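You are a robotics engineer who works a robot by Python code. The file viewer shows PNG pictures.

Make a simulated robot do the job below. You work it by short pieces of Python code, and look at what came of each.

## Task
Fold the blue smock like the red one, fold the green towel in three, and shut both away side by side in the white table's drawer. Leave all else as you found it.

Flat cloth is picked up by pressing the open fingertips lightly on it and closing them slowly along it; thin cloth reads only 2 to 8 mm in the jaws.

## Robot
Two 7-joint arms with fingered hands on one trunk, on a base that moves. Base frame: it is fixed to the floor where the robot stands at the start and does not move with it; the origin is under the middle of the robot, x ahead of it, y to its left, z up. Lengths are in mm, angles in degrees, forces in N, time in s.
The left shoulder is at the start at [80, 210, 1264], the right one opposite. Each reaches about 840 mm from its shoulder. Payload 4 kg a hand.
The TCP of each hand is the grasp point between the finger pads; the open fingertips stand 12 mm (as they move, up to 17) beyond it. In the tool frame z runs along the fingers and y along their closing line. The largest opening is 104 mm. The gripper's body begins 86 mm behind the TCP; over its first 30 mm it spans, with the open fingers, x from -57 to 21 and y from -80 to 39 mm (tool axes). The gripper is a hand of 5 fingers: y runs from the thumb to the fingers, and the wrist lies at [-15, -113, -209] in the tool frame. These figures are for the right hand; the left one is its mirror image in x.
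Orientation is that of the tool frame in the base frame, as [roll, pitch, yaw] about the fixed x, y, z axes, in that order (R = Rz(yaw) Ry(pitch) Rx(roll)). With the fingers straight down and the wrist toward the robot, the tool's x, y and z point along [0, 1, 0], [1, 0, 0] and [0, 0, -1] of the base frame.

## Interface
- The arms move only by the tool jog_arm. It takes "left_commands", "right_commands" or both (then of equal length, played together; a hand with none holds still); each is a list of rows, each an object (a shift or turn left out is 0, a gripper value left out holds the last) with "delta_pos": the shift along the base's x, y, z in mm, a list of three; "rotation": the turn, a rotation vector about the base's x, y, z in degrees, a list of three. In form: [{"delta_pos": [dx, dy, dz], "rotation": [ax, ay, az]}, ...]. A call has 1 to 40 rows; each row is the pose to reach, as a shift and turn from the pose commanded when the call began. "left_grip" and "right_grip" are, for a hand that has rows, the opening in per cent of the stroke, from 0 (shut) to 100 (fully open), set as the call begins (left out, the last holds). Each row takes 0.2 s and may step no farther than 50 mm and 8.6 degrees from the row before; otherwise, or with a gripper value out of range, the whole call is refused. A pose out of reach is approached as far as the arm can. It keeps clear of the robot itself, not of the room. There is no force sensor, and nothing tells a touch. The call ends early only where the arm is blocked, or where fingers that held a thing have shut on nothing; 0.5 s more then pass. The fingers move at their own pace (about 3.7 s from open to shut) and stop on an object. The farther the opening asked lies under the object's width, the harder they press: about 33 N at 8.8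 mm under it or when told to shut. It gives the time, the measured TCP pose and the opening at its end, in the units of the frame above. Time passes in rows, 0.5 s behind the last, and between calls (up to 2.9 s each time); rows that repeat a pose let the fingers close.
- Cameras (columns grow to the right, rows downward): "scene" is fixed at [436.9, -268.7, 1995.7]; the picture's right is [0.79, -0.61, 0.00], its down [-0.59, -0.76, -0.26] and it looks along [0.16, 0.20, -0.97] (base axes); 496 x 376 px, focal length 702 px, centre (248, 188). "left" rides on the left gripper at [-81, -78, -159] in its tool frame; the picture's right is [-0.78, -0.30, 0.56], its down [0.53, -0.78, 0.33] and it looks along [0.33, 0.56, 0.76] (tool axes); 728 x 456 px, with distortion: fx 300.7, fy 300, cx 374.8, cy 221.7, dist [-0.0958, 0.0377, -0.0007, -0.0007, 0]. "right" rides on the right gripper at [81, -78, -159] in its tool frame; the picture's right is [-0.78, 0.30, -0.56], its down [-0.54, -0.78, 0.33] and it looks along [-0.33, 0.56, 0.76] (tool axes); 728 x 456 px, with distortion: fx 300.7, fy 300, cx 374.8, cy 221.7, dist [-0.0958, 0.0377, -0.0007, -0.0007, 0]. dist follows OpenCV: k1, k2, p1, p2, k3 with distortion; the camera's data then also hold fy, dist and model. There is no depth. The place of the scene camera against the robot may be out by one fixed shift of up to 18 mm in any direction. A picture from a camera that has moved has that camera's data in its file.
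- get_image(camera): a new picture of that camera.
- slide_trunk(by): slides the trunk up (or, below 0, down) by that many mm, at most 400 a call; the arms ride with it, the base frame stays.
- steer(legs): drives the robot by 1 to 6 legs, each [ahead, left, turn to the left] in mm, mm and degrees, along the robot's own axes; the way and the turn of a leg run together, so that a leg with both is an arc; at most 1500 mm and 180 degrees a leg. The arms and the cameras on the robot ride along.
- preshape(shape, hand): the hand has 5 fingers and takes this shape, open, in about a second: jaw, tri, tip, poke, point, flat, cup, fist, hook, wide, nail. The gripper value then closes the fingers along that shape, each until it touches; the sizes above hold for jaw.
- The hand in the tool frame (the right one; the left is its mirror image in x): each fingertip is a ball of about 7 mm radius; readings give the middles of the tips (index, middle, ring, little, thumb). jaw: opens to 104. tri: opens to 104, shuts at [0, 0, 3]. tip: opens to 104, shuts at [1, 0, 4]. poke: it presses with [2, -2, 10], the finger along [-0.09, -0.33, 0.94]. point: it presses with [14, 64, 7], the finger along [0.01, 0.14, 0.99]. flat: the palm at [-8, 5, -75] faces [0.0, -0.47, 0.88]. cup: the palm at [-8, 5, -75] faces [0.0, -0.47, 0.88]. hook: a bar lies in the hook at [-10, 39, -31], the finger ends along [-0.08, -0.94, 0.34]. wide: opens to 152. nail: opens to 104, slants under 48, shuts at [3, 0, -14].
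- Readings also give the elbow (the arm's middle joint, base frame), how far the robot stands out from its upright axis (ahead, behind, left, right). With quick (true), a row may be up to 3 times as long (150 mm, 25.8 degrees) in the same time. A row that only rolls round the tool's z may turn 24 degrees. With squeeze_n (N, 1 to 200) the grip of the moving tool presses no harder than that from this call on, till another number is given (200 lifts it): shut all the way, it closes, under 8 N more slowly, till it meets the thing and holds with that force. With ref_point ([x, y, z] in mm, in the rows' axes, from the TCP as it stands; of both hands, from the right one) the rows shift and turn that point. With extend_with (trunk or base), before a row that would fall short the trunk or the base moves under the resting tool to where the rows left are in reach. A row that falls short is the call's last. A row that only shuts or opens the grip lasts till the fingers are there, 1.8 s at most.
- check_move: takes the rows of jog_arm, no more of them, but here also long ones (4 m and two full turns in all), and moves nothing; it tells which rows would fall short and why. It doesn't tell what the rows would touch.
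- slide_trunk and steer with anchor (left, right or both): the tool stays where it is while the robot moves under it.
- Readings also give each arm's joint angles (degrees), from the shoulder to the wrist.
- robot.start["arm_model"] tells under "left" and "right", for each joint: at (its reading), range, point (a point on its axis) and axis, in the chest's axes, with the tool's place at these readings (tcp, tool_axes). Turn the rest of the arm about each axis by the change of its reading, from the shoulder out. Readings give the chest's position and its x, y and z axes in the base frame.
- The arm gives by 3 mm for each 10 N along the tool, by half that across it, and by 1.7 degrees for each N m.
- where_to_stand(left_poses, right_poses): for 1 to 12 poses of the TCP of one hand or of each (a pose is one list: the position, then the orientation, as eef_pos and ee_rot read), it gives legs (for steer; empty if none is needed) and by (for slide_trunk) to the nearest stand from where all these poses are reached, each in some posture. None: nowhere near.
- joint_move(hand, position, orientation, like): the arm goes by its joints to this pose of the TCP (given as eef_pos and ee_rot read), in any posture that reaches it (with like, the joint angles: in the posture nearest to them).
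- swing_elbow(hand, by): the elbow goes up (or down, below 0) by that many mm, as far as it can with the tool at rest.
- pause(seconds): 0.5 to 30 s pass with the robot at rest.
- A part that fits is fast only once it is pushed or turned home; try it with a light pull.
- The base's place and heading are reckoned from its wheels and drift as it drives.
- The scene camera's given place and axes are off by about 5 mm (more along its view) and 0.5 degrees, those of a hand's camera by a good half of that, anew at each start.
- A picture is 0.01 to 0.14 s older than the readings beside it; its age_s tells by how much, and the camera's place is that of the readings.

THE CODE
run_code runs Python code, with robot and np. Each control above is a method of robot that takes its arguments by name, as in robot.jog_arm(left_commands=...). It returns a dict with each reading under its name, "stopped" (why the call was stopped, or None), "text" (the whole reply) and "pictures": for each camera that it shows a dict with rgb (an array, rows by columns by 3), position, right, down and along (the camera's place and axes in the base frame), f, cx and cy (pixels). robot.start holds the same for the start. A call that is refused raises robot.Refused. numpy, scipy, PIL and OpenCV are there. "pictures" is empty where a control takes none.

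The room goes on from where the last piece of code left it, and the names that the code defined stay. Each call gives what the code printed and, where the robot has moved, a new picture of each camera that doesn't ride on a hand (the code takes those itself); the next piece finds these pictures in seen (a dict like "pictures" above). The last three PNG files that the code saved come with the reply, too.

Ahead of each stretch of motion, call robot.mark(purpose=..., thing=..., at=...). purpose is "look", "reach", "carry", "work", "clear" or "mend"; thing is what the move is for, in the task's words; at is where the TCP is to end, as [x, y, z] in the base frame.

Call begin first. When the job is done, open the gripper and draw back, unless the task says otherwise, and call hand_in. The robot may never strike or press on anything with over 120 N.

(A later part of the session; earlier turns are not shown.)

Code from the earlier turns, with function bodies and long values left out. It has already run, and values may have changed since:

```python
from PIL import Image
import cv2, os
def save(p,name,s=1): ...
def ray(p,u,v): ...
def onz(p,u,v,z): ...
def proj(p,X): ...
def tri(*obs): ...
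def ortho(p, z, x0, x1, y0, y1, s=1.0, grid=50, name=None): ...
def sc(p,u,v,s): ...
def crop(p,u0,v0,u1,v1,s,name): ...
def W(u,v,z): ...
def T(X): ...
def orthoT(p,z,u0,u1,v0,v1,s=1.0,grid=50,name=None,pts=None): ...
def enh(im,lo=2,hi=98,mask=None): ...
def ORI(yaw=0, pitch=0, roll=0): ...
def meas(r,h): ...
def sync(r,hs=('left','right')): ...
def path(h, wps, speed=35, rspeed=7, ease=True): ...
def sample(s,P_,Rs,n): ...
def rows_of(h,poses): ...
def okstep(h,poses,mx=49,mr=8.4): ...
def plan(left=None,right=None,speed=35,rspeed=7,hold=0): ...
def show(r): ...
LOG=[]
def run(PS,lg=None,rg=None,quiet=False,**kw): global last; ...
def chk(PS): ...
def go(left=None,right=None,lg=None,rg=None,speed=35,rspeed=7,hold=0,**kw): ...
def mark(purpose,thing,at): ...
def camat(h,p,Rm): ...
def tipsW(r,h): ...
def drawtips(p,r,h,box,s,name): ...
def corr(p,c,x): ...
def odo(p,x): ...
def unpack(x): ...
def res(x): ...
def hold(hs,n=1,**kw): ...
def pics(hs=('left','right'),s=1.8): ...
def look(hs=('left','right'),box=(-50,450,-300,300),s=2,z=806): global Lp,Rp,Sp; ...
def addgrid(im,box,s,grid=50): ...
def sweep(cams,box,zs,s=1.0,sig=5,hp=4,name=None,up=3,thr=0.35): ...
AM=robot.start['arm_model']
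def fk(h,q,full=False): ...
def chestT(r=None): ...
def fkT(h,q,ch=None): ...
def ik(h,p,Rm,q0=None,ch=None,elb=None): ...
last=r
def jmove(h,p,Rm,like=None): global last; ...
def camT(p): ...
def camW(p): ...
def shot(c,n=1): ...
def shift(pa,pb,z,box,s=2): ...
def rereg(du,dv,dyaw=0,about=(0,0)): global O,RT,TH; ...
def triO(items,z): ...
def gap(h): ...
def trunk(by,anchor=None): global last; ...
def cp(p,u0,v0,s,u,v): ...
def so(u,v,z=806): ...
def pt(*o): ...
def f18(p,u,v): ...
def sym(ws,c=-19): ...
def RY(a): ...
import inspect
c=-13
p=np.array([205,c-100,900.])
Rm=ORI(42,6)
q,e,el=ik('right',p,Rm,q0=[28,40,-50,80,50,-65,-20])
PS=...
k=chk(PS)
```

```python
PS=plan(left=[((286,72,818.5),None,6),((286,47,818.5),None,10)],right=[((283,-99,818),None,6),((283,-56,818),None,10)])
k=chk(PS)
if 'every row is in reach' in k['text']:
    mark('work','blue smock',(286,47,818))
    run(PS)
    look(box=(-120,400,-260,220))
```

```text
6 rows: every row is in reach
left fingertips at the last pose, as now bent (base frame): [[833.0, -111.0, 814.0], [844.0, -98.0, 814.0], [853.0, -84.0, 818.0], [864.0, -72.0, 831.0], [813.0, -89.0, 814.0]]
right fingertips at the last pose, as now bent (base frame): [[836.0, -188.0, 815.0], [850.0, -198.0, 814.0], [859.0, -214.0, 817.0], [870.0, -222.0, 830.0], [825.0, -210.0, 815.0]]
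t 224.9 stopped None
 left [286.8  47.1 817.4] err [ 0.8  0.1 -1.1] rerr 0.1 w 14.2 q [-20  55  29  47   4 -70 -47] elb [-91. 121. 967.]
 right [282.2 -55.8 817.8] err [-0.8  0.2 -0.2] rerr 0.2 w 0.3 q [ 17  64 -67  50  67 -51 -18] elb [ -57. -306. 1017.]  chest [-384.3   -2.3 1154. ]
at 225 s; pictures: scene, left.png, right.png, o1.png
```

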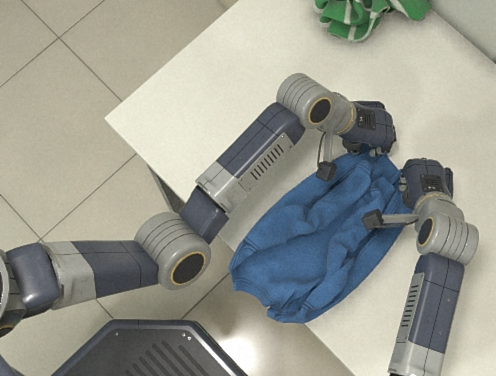

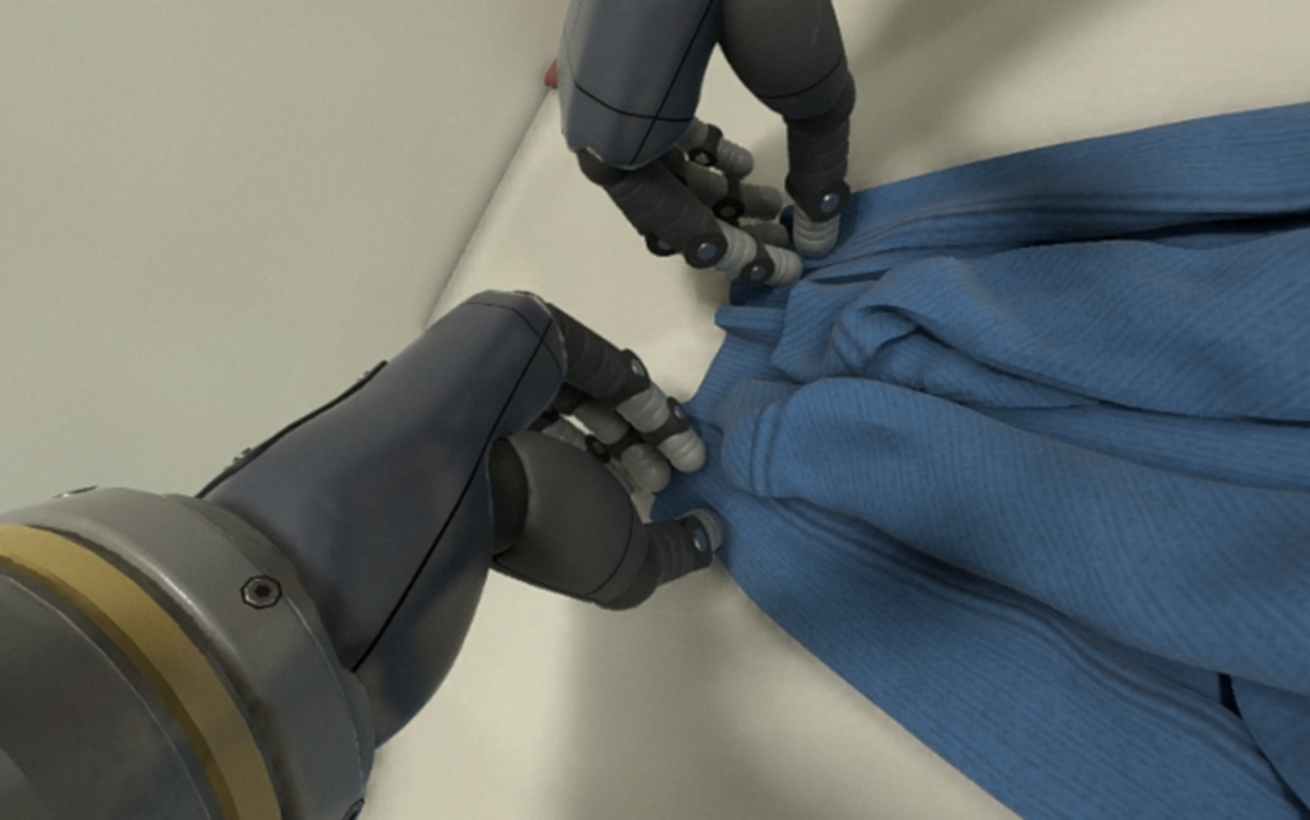

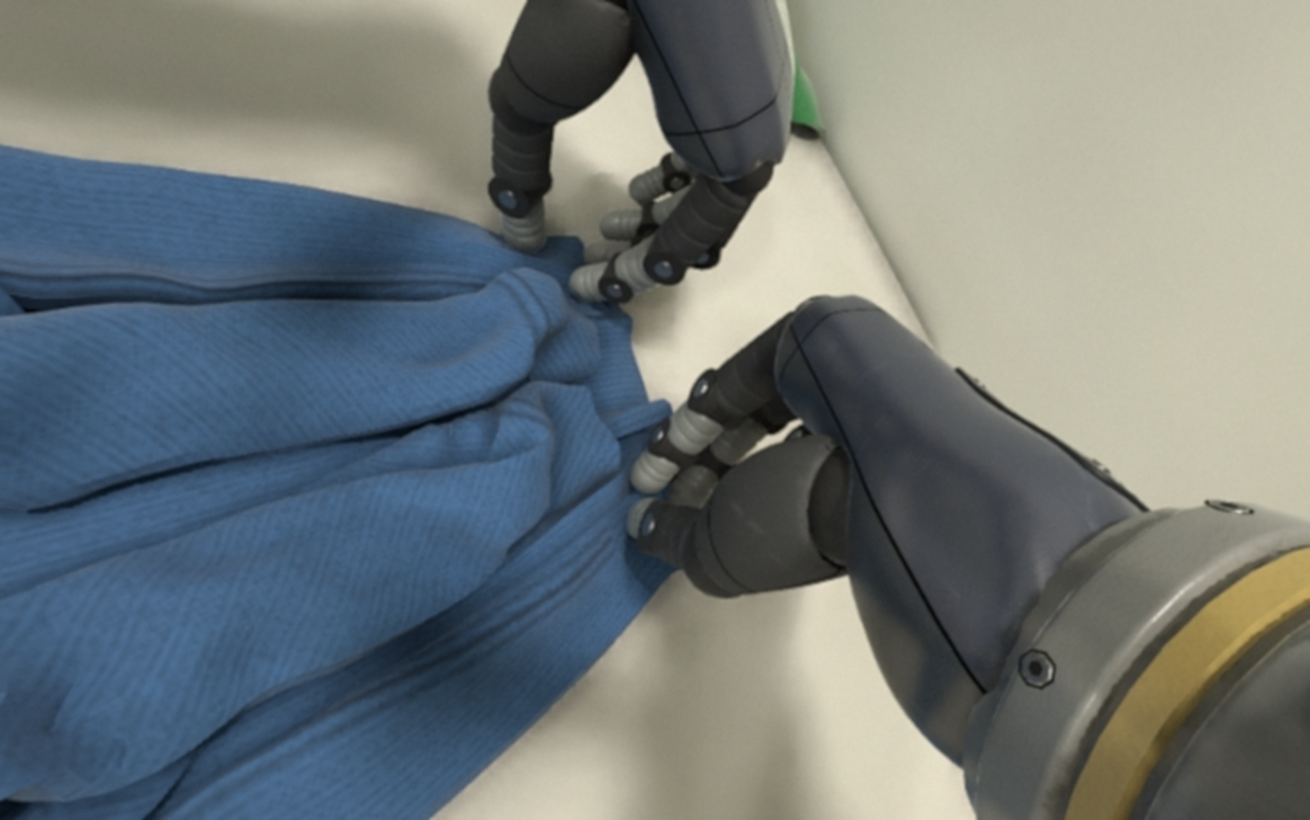

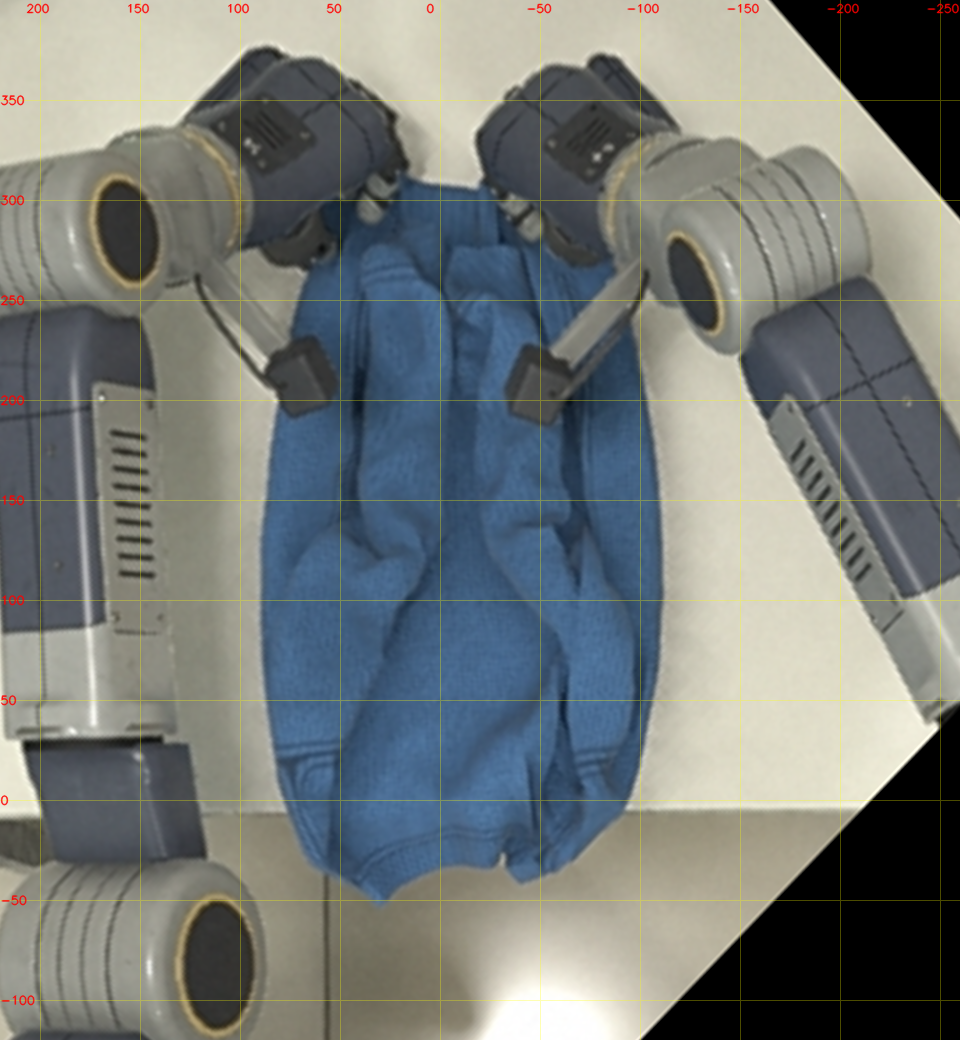

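```python
print(gap('left'),gap('right'));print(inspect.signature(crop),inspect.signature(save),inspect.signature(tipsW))
print(np.round(last['right_fingertips'],1),np.round(last['left_fingertips'],1))
Lp=shot('left',3);Rp=shot('right',3)
Image.fromarray(cv2.resize(Lp['rgb'][60:330,330:560],None,fx=4,fy=4,interpolation=cv2.INTER_CUBIC)).save('a.png')
Image.fromarray(cv2.resize(Rp['rgb'][100:370,220:450],None,fx=4,fy=4,interpolation=cv2.INTER_CUBIC)).save('b.png')
Z,C=sweep([Lp,Rp],(60,330,-140,120),np.arange(800,845,1.0),name='h.png')
```

```text
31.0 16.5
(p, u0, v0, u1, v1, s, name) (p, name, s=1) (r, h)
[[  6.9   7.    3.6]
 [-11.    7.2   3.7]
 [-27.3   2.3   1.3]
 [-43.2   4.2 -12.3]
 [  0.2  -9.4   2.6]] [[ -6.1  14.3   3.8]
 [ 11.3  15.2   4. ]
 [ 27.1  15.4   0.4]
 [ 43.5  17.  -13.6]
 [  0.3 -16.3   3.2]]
at 225 s; pictures: a.png, b.png, h.png
```

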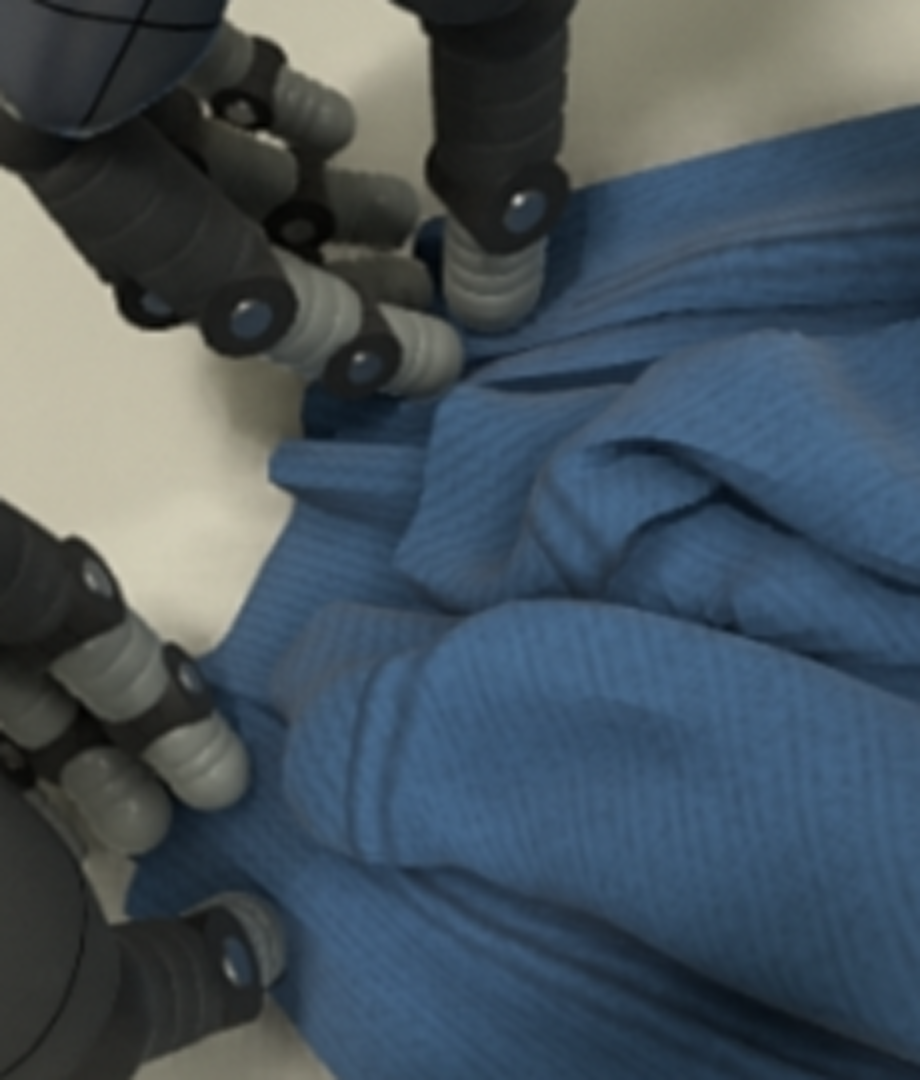

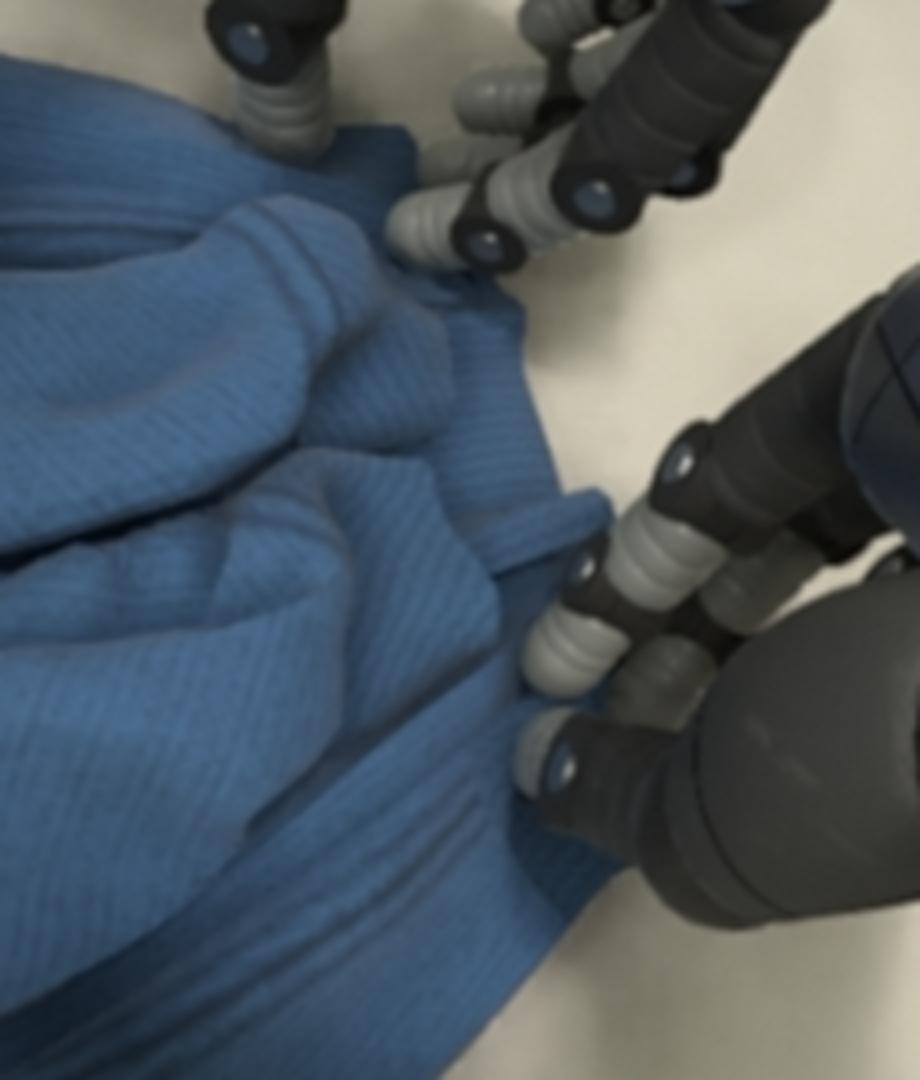

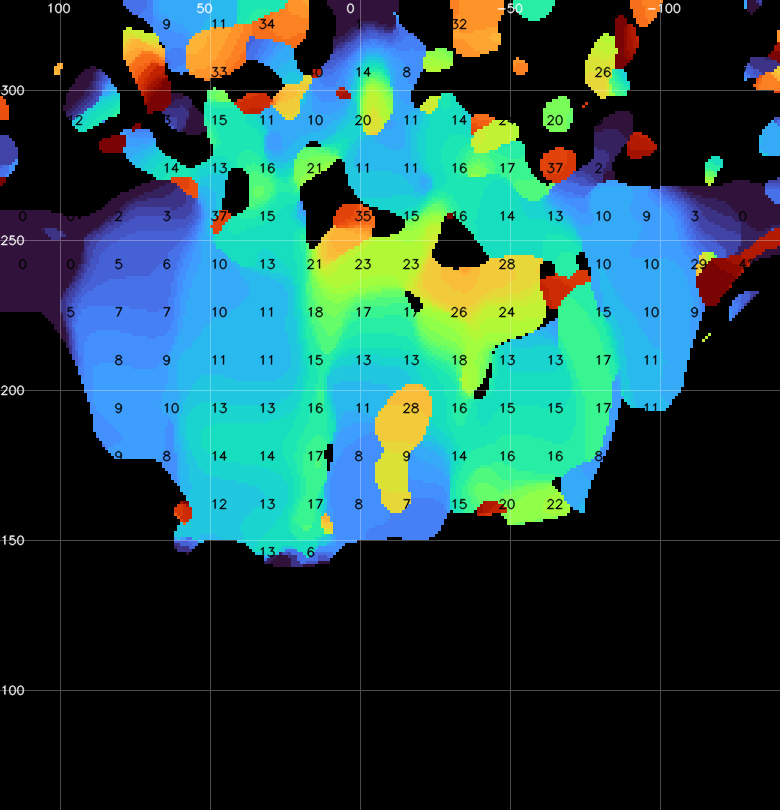

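```python
PS=plan(left=[((286,47,814.5),None,6),((286,74,814.5),None,12)],right=[((283,-56,814),None,6),((283,-99,814),None,12)])
mark('mend','blue smock',(286,74,814))
run(PS)
PS=plan(left=[((286,75,836),None,14),((245,85,880),ORI(-25,2))],right=[((283,-100,836),None,14),((245,-115,880),ORI(25,2))])
k=chk(PS)
if 'every row is in reach' in k['text']:
    mark('reach','blue smock',(240,65,816))
    run(PS,lg=33,rg=33)
look(box=(-120,400,-260,220))
```

```text
t 226.4 stopped None
 left [287.   73.2 814.5] err [ 1.  -0.8  0. ] rerr 0.2 w 16.3 q [-17  54  30  48   6 -71 -50] elb [-89. 132. 964.]
 right [283.  -99.4 814.3] err [-0.  -0.4  0.3] rerr 0.3 w 0.0 q [ 22  63 -66  51  69 -53 -24] elb [ -69. -325. 1010.]  chest [-384.9   -2.5 1154. ]
5 rows: every row is in reach
left fingertips at the last pose, as now bent (base frame): [[793.0, -75.0, 875.0], [798.0, -58.0, 875.0], [804.0, -43.0, 879.0], [810.0, -29.0, 892.0], [767.0, -59.0, 875.0]]
right fingertips at the last pose, as now bent (base frame): [[804.0, -255.0, 876.0], [811.0, -270.0, 876.0], [816.0, -287.0, 879.0], [825.0, -299.0, 892.0], [797.0, -266.0, 877.0]]
t 228.0 stopped None
 left [244.9  84.7 878.1] err [-0.1 -0.3 -1.9] rerr 0.3 w 35.2 q [-26  48  31  74  -5 -81 -30] elb [-123.  107.  941.]
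 right [ 244.7 -116.   880.3] err [-0.3 -1.   0.3] rerr 0.3 w 32.2 q [ 32  65 -70  75  52 -63  13] elb [ -87. -366. 1020.]  chest [-385.2   -2.5 1153.7]
at 228 s; pictures: scene, left.png, right.png, o1.png
```

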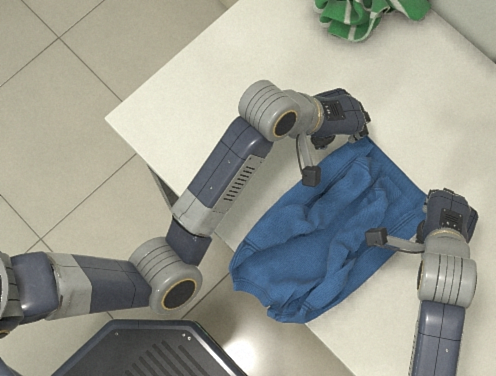

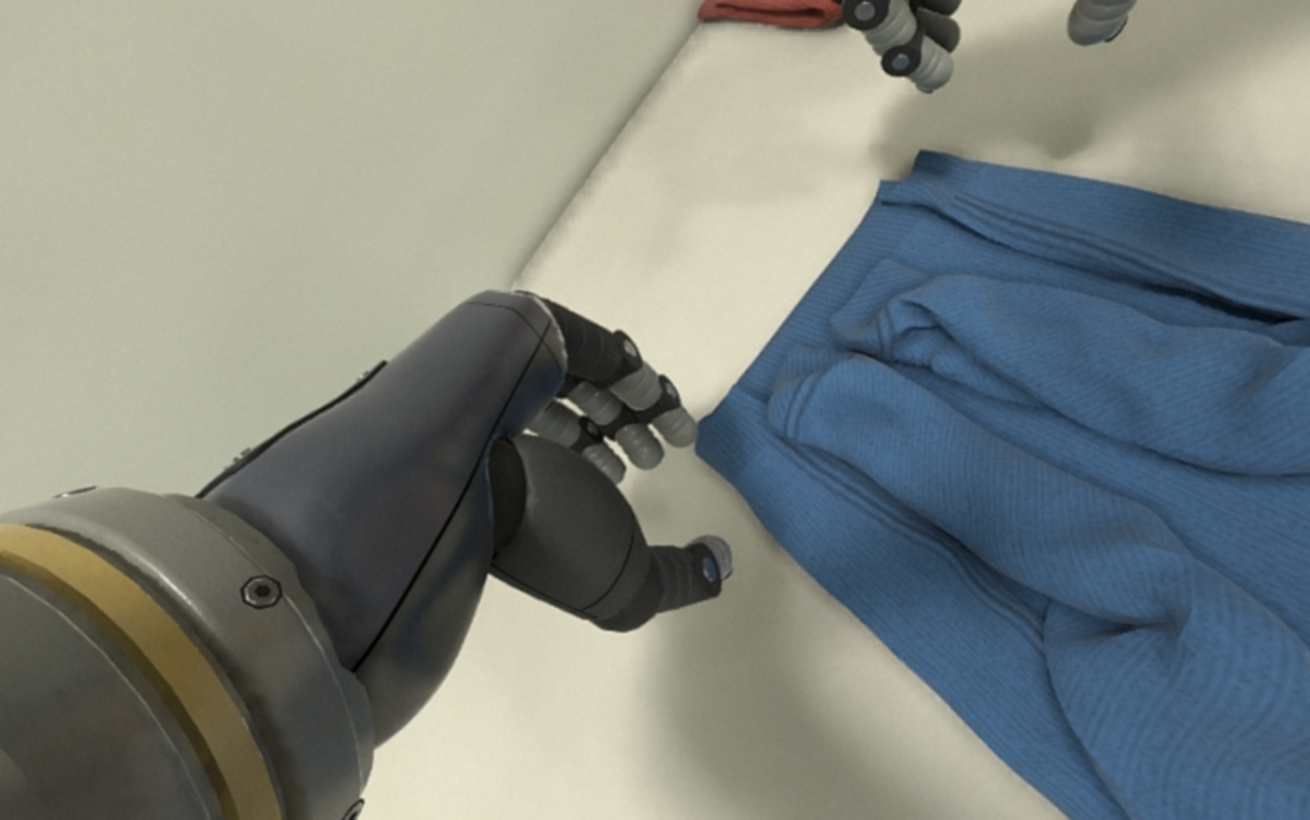

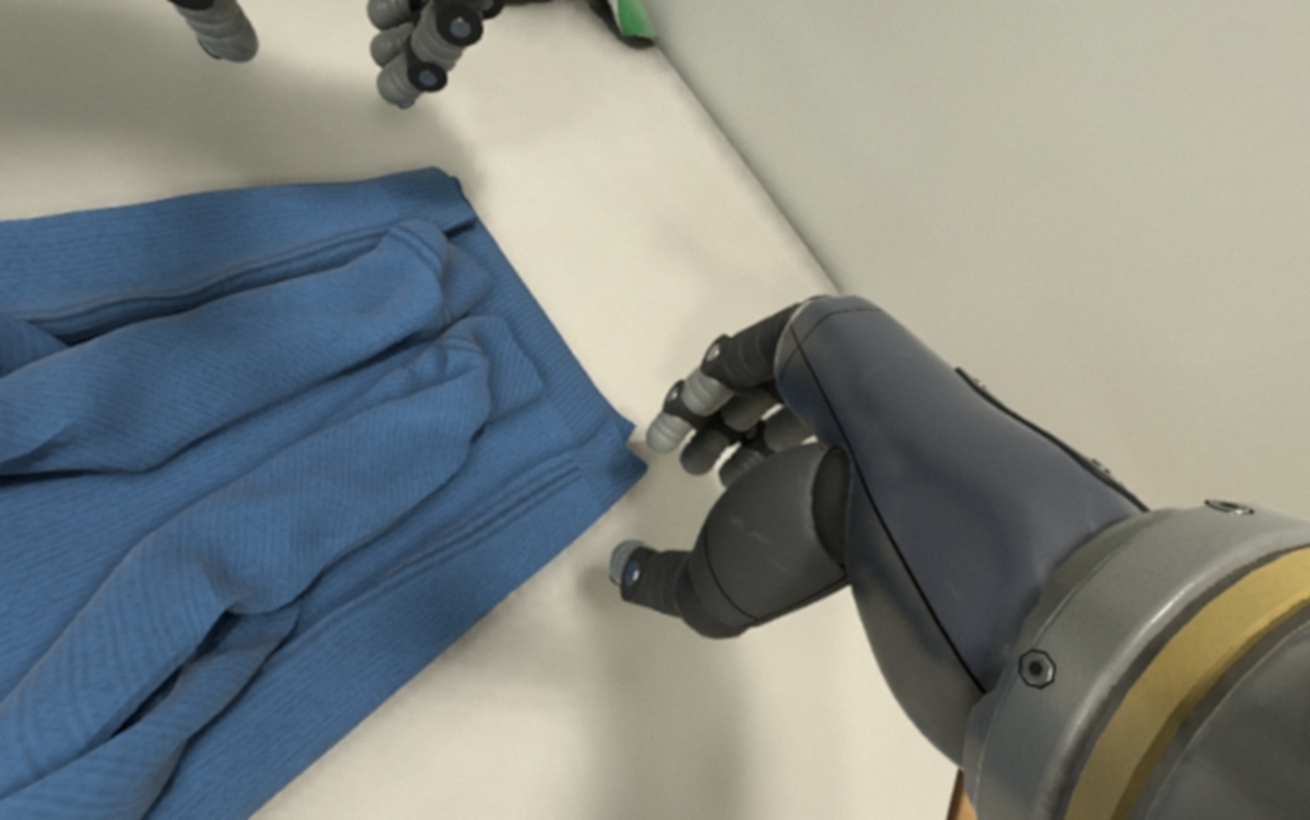

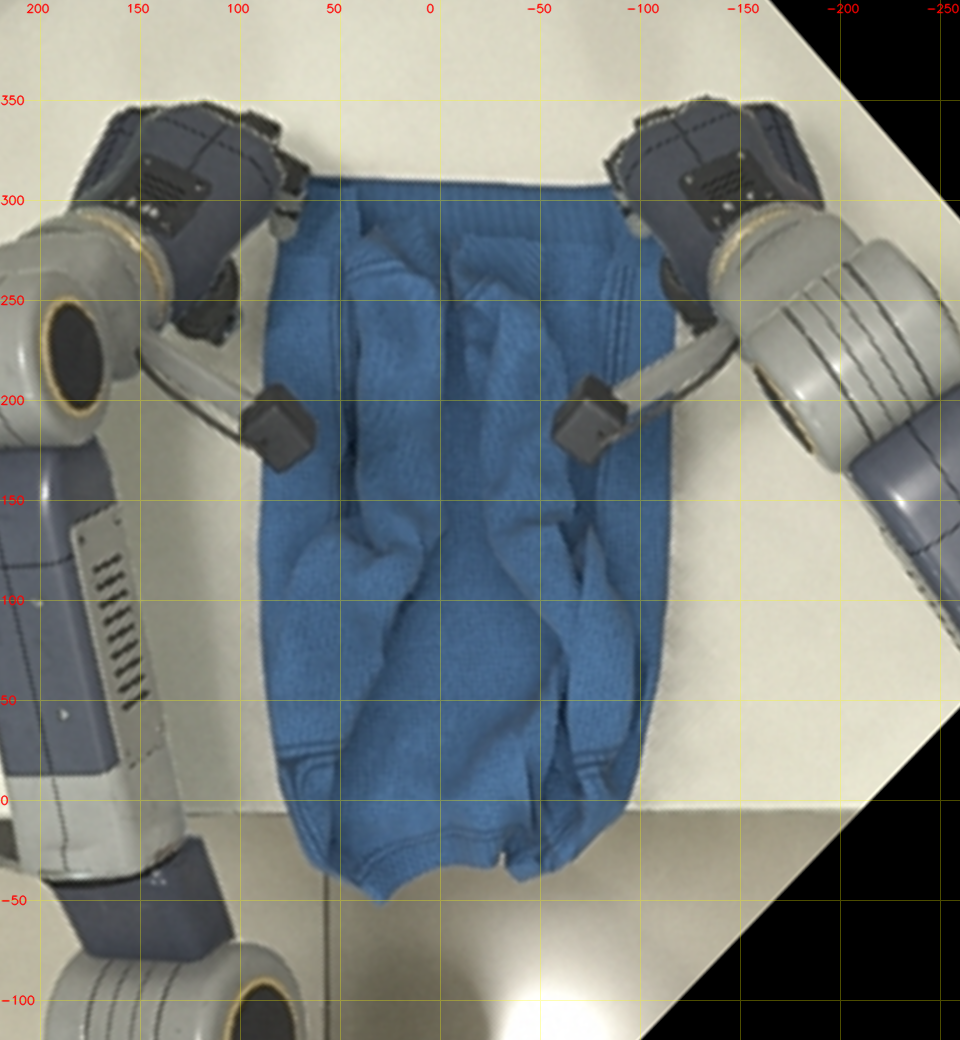

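```python
Lp=shot('left',4);Rp=shot('right',4)
box=(20,330,-140,120)
Z,C=sweep([Lp,Rp],box,np.arange(800,840,0.7),sig=4,name='h.png')
a=orthoT(Lp,811,*box,3);b=orthoT(Rp,811,*box,3)
Image.fromarray(np.hstack([a,b])).save('a.png')
```

```text
at 228 s; pictures: h.png, a.png
```

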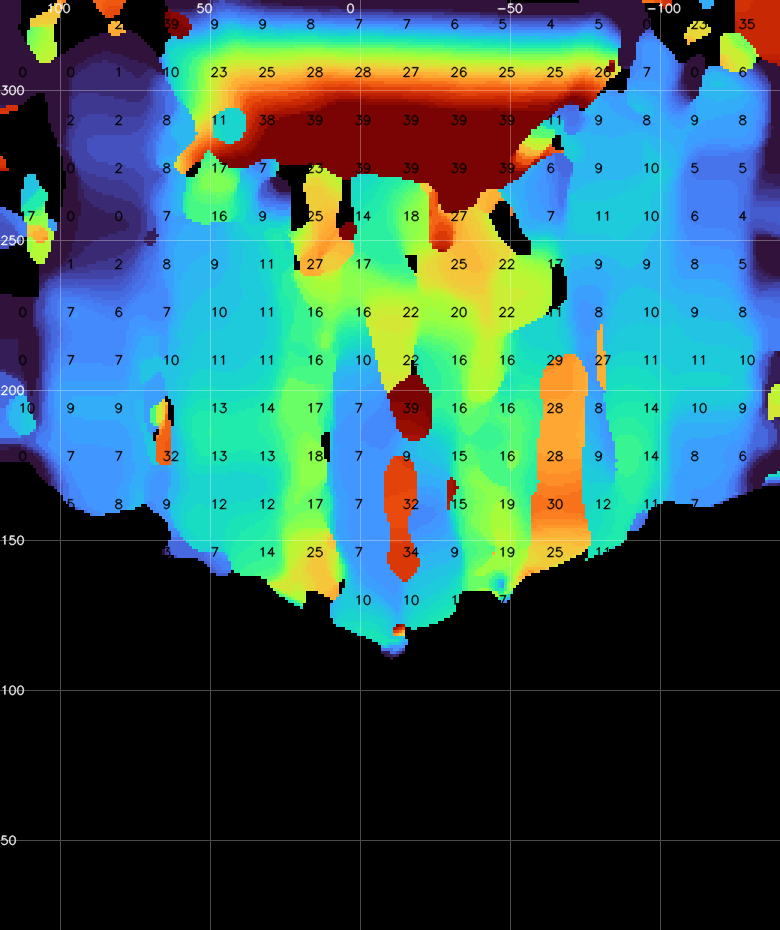

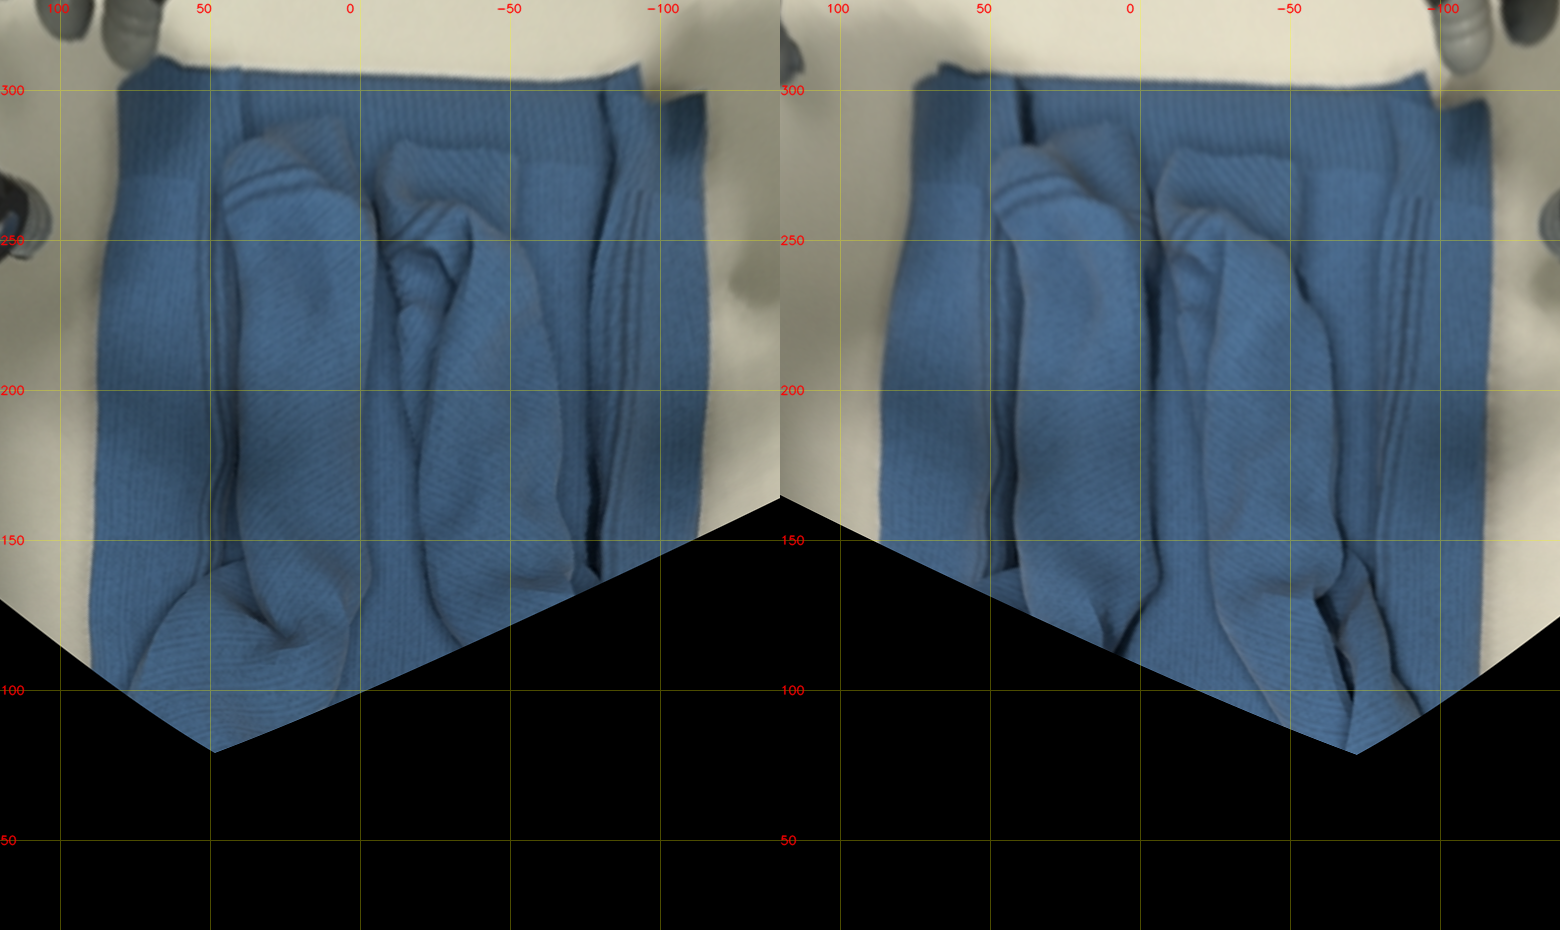

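```python
PS=plan(left=[((240,62,835),ORI(-22,1),25),((240,62,814),None,8)],right=[((240,-94,835),ORI(22,1),25),((240,-94,813.5),None,8)])
k=chk(PS)
if 'every row is in reach' in k['text']:
    mark('reach','blue smock',(240,62,814))
    run(PS,lg=36,rg=36)
    hold(['left','right'],3,lg=0,rg=0,squeeze_n=7)
    print(gap('left'),gap('right'))
    mark('work','blue smock',(240,56,842))
    go(left=[((240,58,842),ORI(-26,1),10)],right=[((240,-86,842),ORI(26,1),10)])
    print(gap('left'),gap('right'))
look(box=(-120,400,-260,220))
```

```text
5 rows: every row is in reach
left fingertips at the last pose, as now bent (base frame): [[800.0, -100.0, 809.0], [804.0, -84.0, 809.0], [810.0, -68.0, 813.0], [814.0, -54.0, 826.0], [754.0, -81.0, 809.0]]
right fingertips at the last pose, as now bent (base frame): [[813.0, -226.0, 810.0], [821.0, -241.0, 810.0], [829.0, -255.0, 814.0], [838.0, -268.0, 826.0], [773.0, -254.0, 810.0]]
t 229.5 stopped None
 left [241.   61.6 815.1] err [ 1.  -0.4  1.1] rerr 0.1 w 37.5 q [-29  43  31  69  -7 -71 -24] elb [-147.  107.  923.]
 right [239.1 -93.9 814.8] err [-0.9  0.1  1.3] rerr 0.0 w 36.4 q [ 28  59 -74  71  44 -57  19] elb [ -92. -348.  995.]  chest [-385.8   -2.3 1154.5]
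t 232.0 stopped None
 left [240.8  61.  816.1] err [ 0.8 -1.   2.1] rerr 0.2 w 0.0 q [-29  43  31  69  -7 -71 -24] elb [-148.  106.  923.]
 right [239.2 -93.4 815.7] err [-0.8  0.6  2.2] rerr 0.2 w 0.0 q [ 28  59 -74  71  44 -57  19] elb [ -91. -348.  995.]  chest [-386.2   -2.4 1154.4]
14.8 16.4
t 233.0 stopped None
 left [240.6  57.8 840.2] err [ 0.6 -0.2 -1.8] rerr 0.1 w 0.0 q [-28  45  30  70  -5 -76 -27] elb [-137.  105.  931.]
 right [239.5 -86.  841.7] err [-0.5 -0.  -0.3] rerr 0.1 w 0.0 q [ 28  62 -72  72  49 -59  14] elb [ -84. -348. 1007.]  chest [-384.5   -2.5 1154.3]
13.4 16.4
at 233 s; pictures: scene, left.png, right.png, o1.png
```

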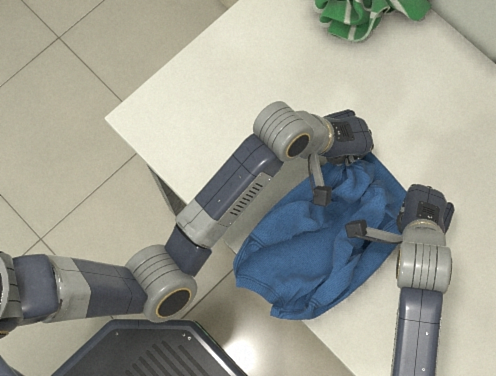

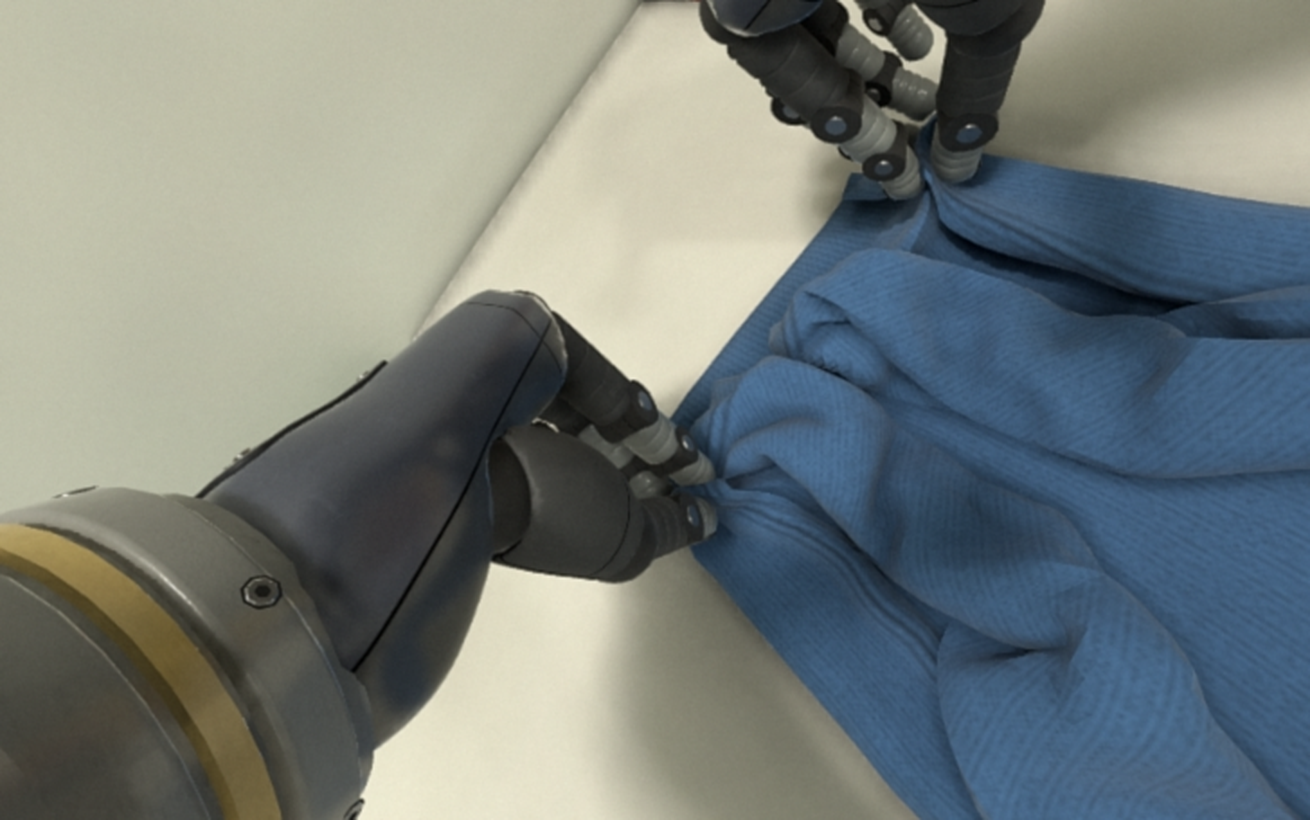

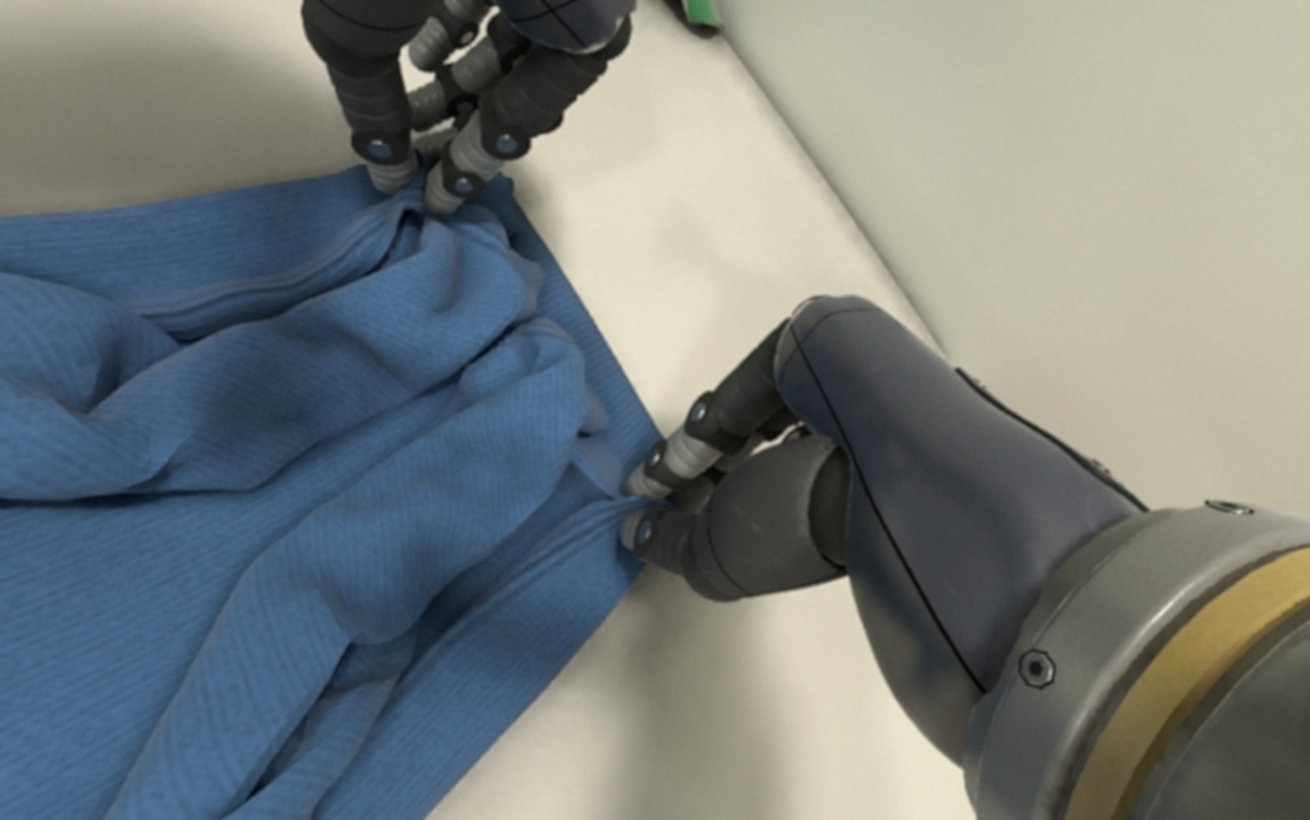

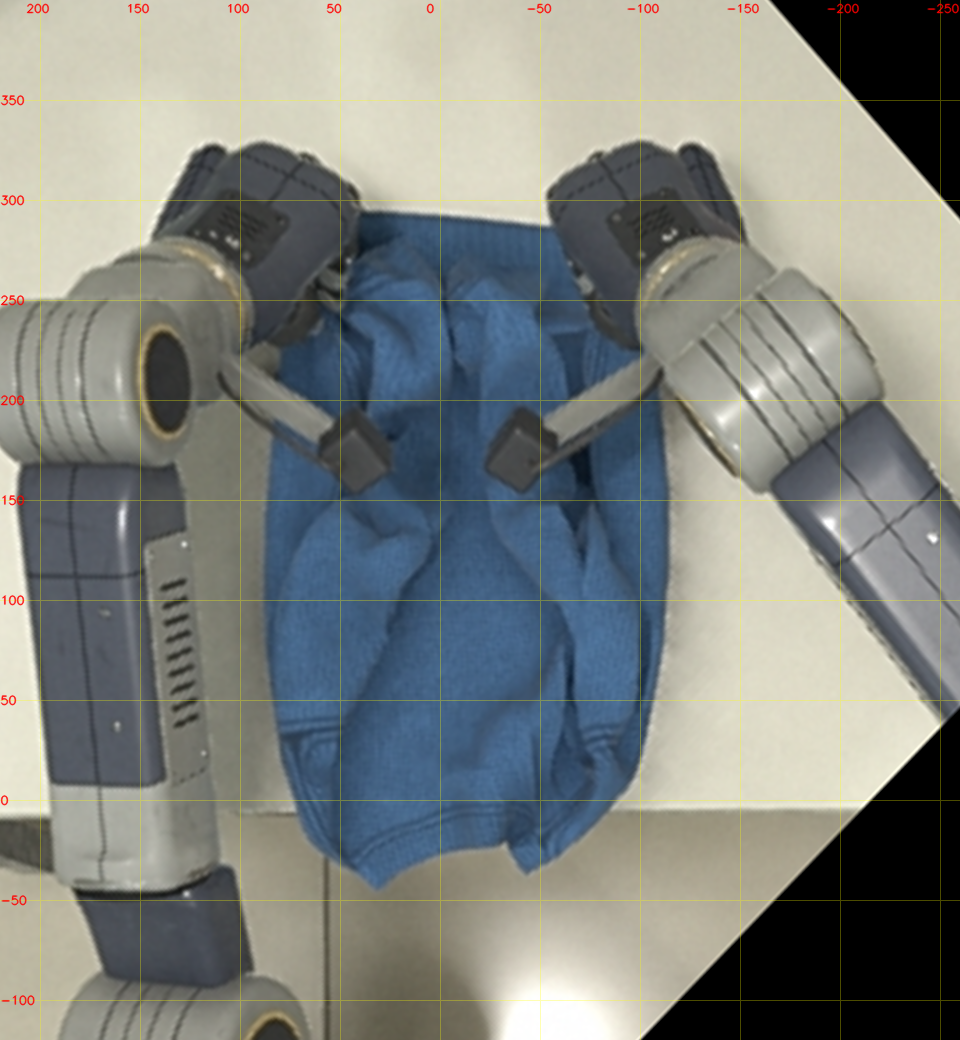

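```python
Lp=shot('left',4);Rp=shot('right',4)
def zoom(p,x0,y0,x1,y1,name,s=5,g=1.0):
    im=p['rgb'][y0:y1,x0:x1].astype(np.float32)/255
    im=(np.clip(im,0,1)**g*255).astype(np.uint8)
    Image.fromarray(cv2.resize(im,None,fx=s,fy=s,interpolation=cv2.INTER_CUBIC)).save(name)
zoom(Lp,430,40,680,220,'a.png',5,0.65);zoom(Rp,100,50,350,230,'b.png',5,0.65)
```

```text
at 233 s; pictures: a.png, b.png
```

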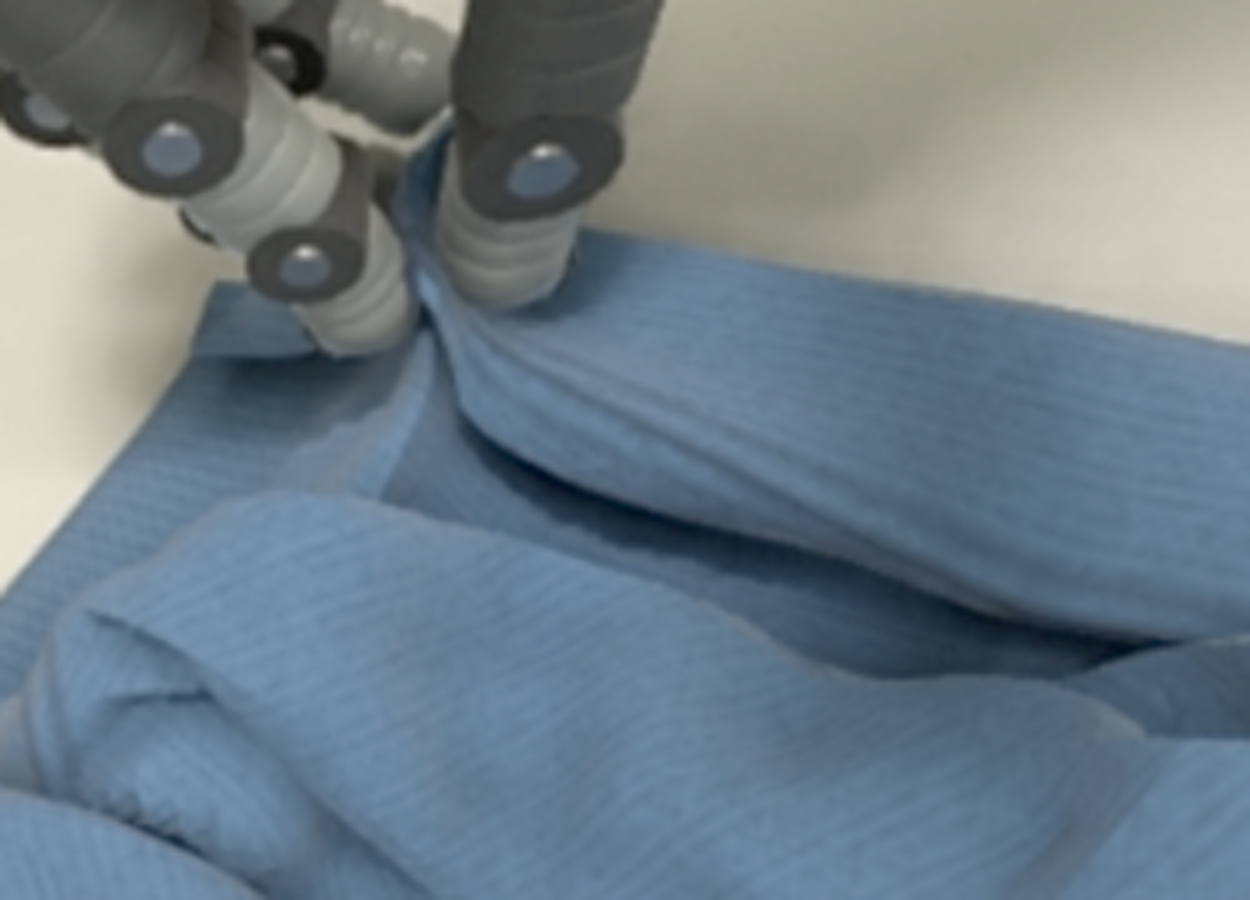

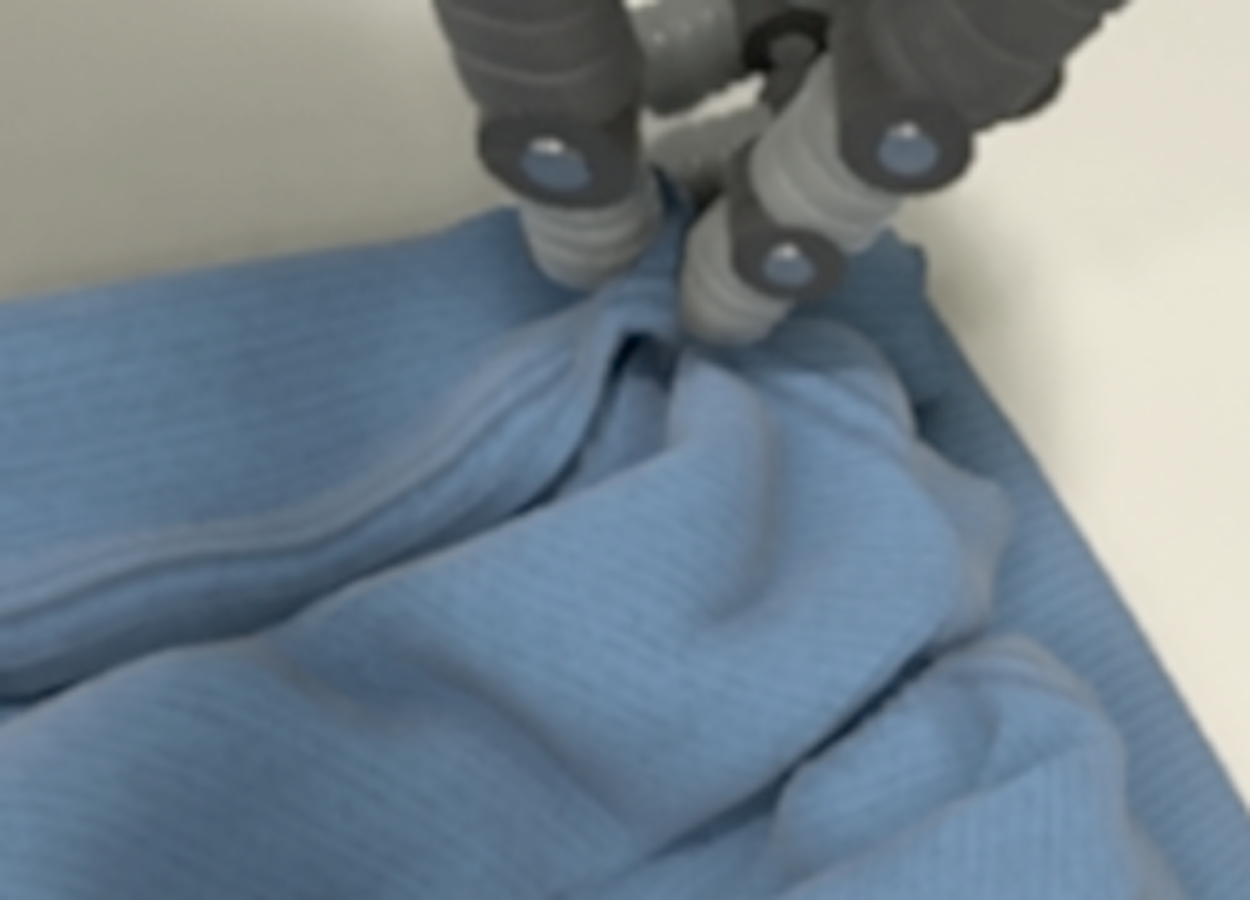

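```python
PS=plan(left=[((243,50,866),ORI(-36,1),10)],right=[((243,-68,866),ORI(36,1),10)])
k=chk(PS)
if 'every row is in reach' in k['text']:
    mark('work','blue smock',(243,50,866))
    run(PS)
    print(gap('left'),gap('right'))
look(box=(-120,400,-260,220))
```

```text
4 rows: every row is in reach
left fingertips at the last pose, as now bent (base frame): [[784.0, -107.0, 860.0], [791.0, -91.0, 861.0], [796.0, -75.0, 865.0], [805.0, -63.0, 877.0], [774.0, -94.0, 861.0]]
right fingertips at the last pose, as now bent (base frame): [[793.0, -210.0, 862.0], [805.0, -222.0, 862.0], [813.0, -236.0, 866.0], [824.0, -247.0, 878.0], [785.0, -225.0, 862.0]]
t 234.3 stopped None
 left [243.7  49.7 864.5] err [ 0.7 -0.3 -1.5] rerr 0.2 w 0.0 q [-26  50  29  67   0 -81 -37] elb [-117.  108.  947.]
 right [242.6 -67.9 866.5] err [-0.4  0.1  0.5] rerr 0.3 w 0.0 q [ 26  66 -71  69  59 -60   2] elb [ -71. -344. 1025.]  chest [-384.4   -2.4 1154.9]
13.4 16.4
at 234 s; pictures: scene, left.png, right.png, o1.png
```

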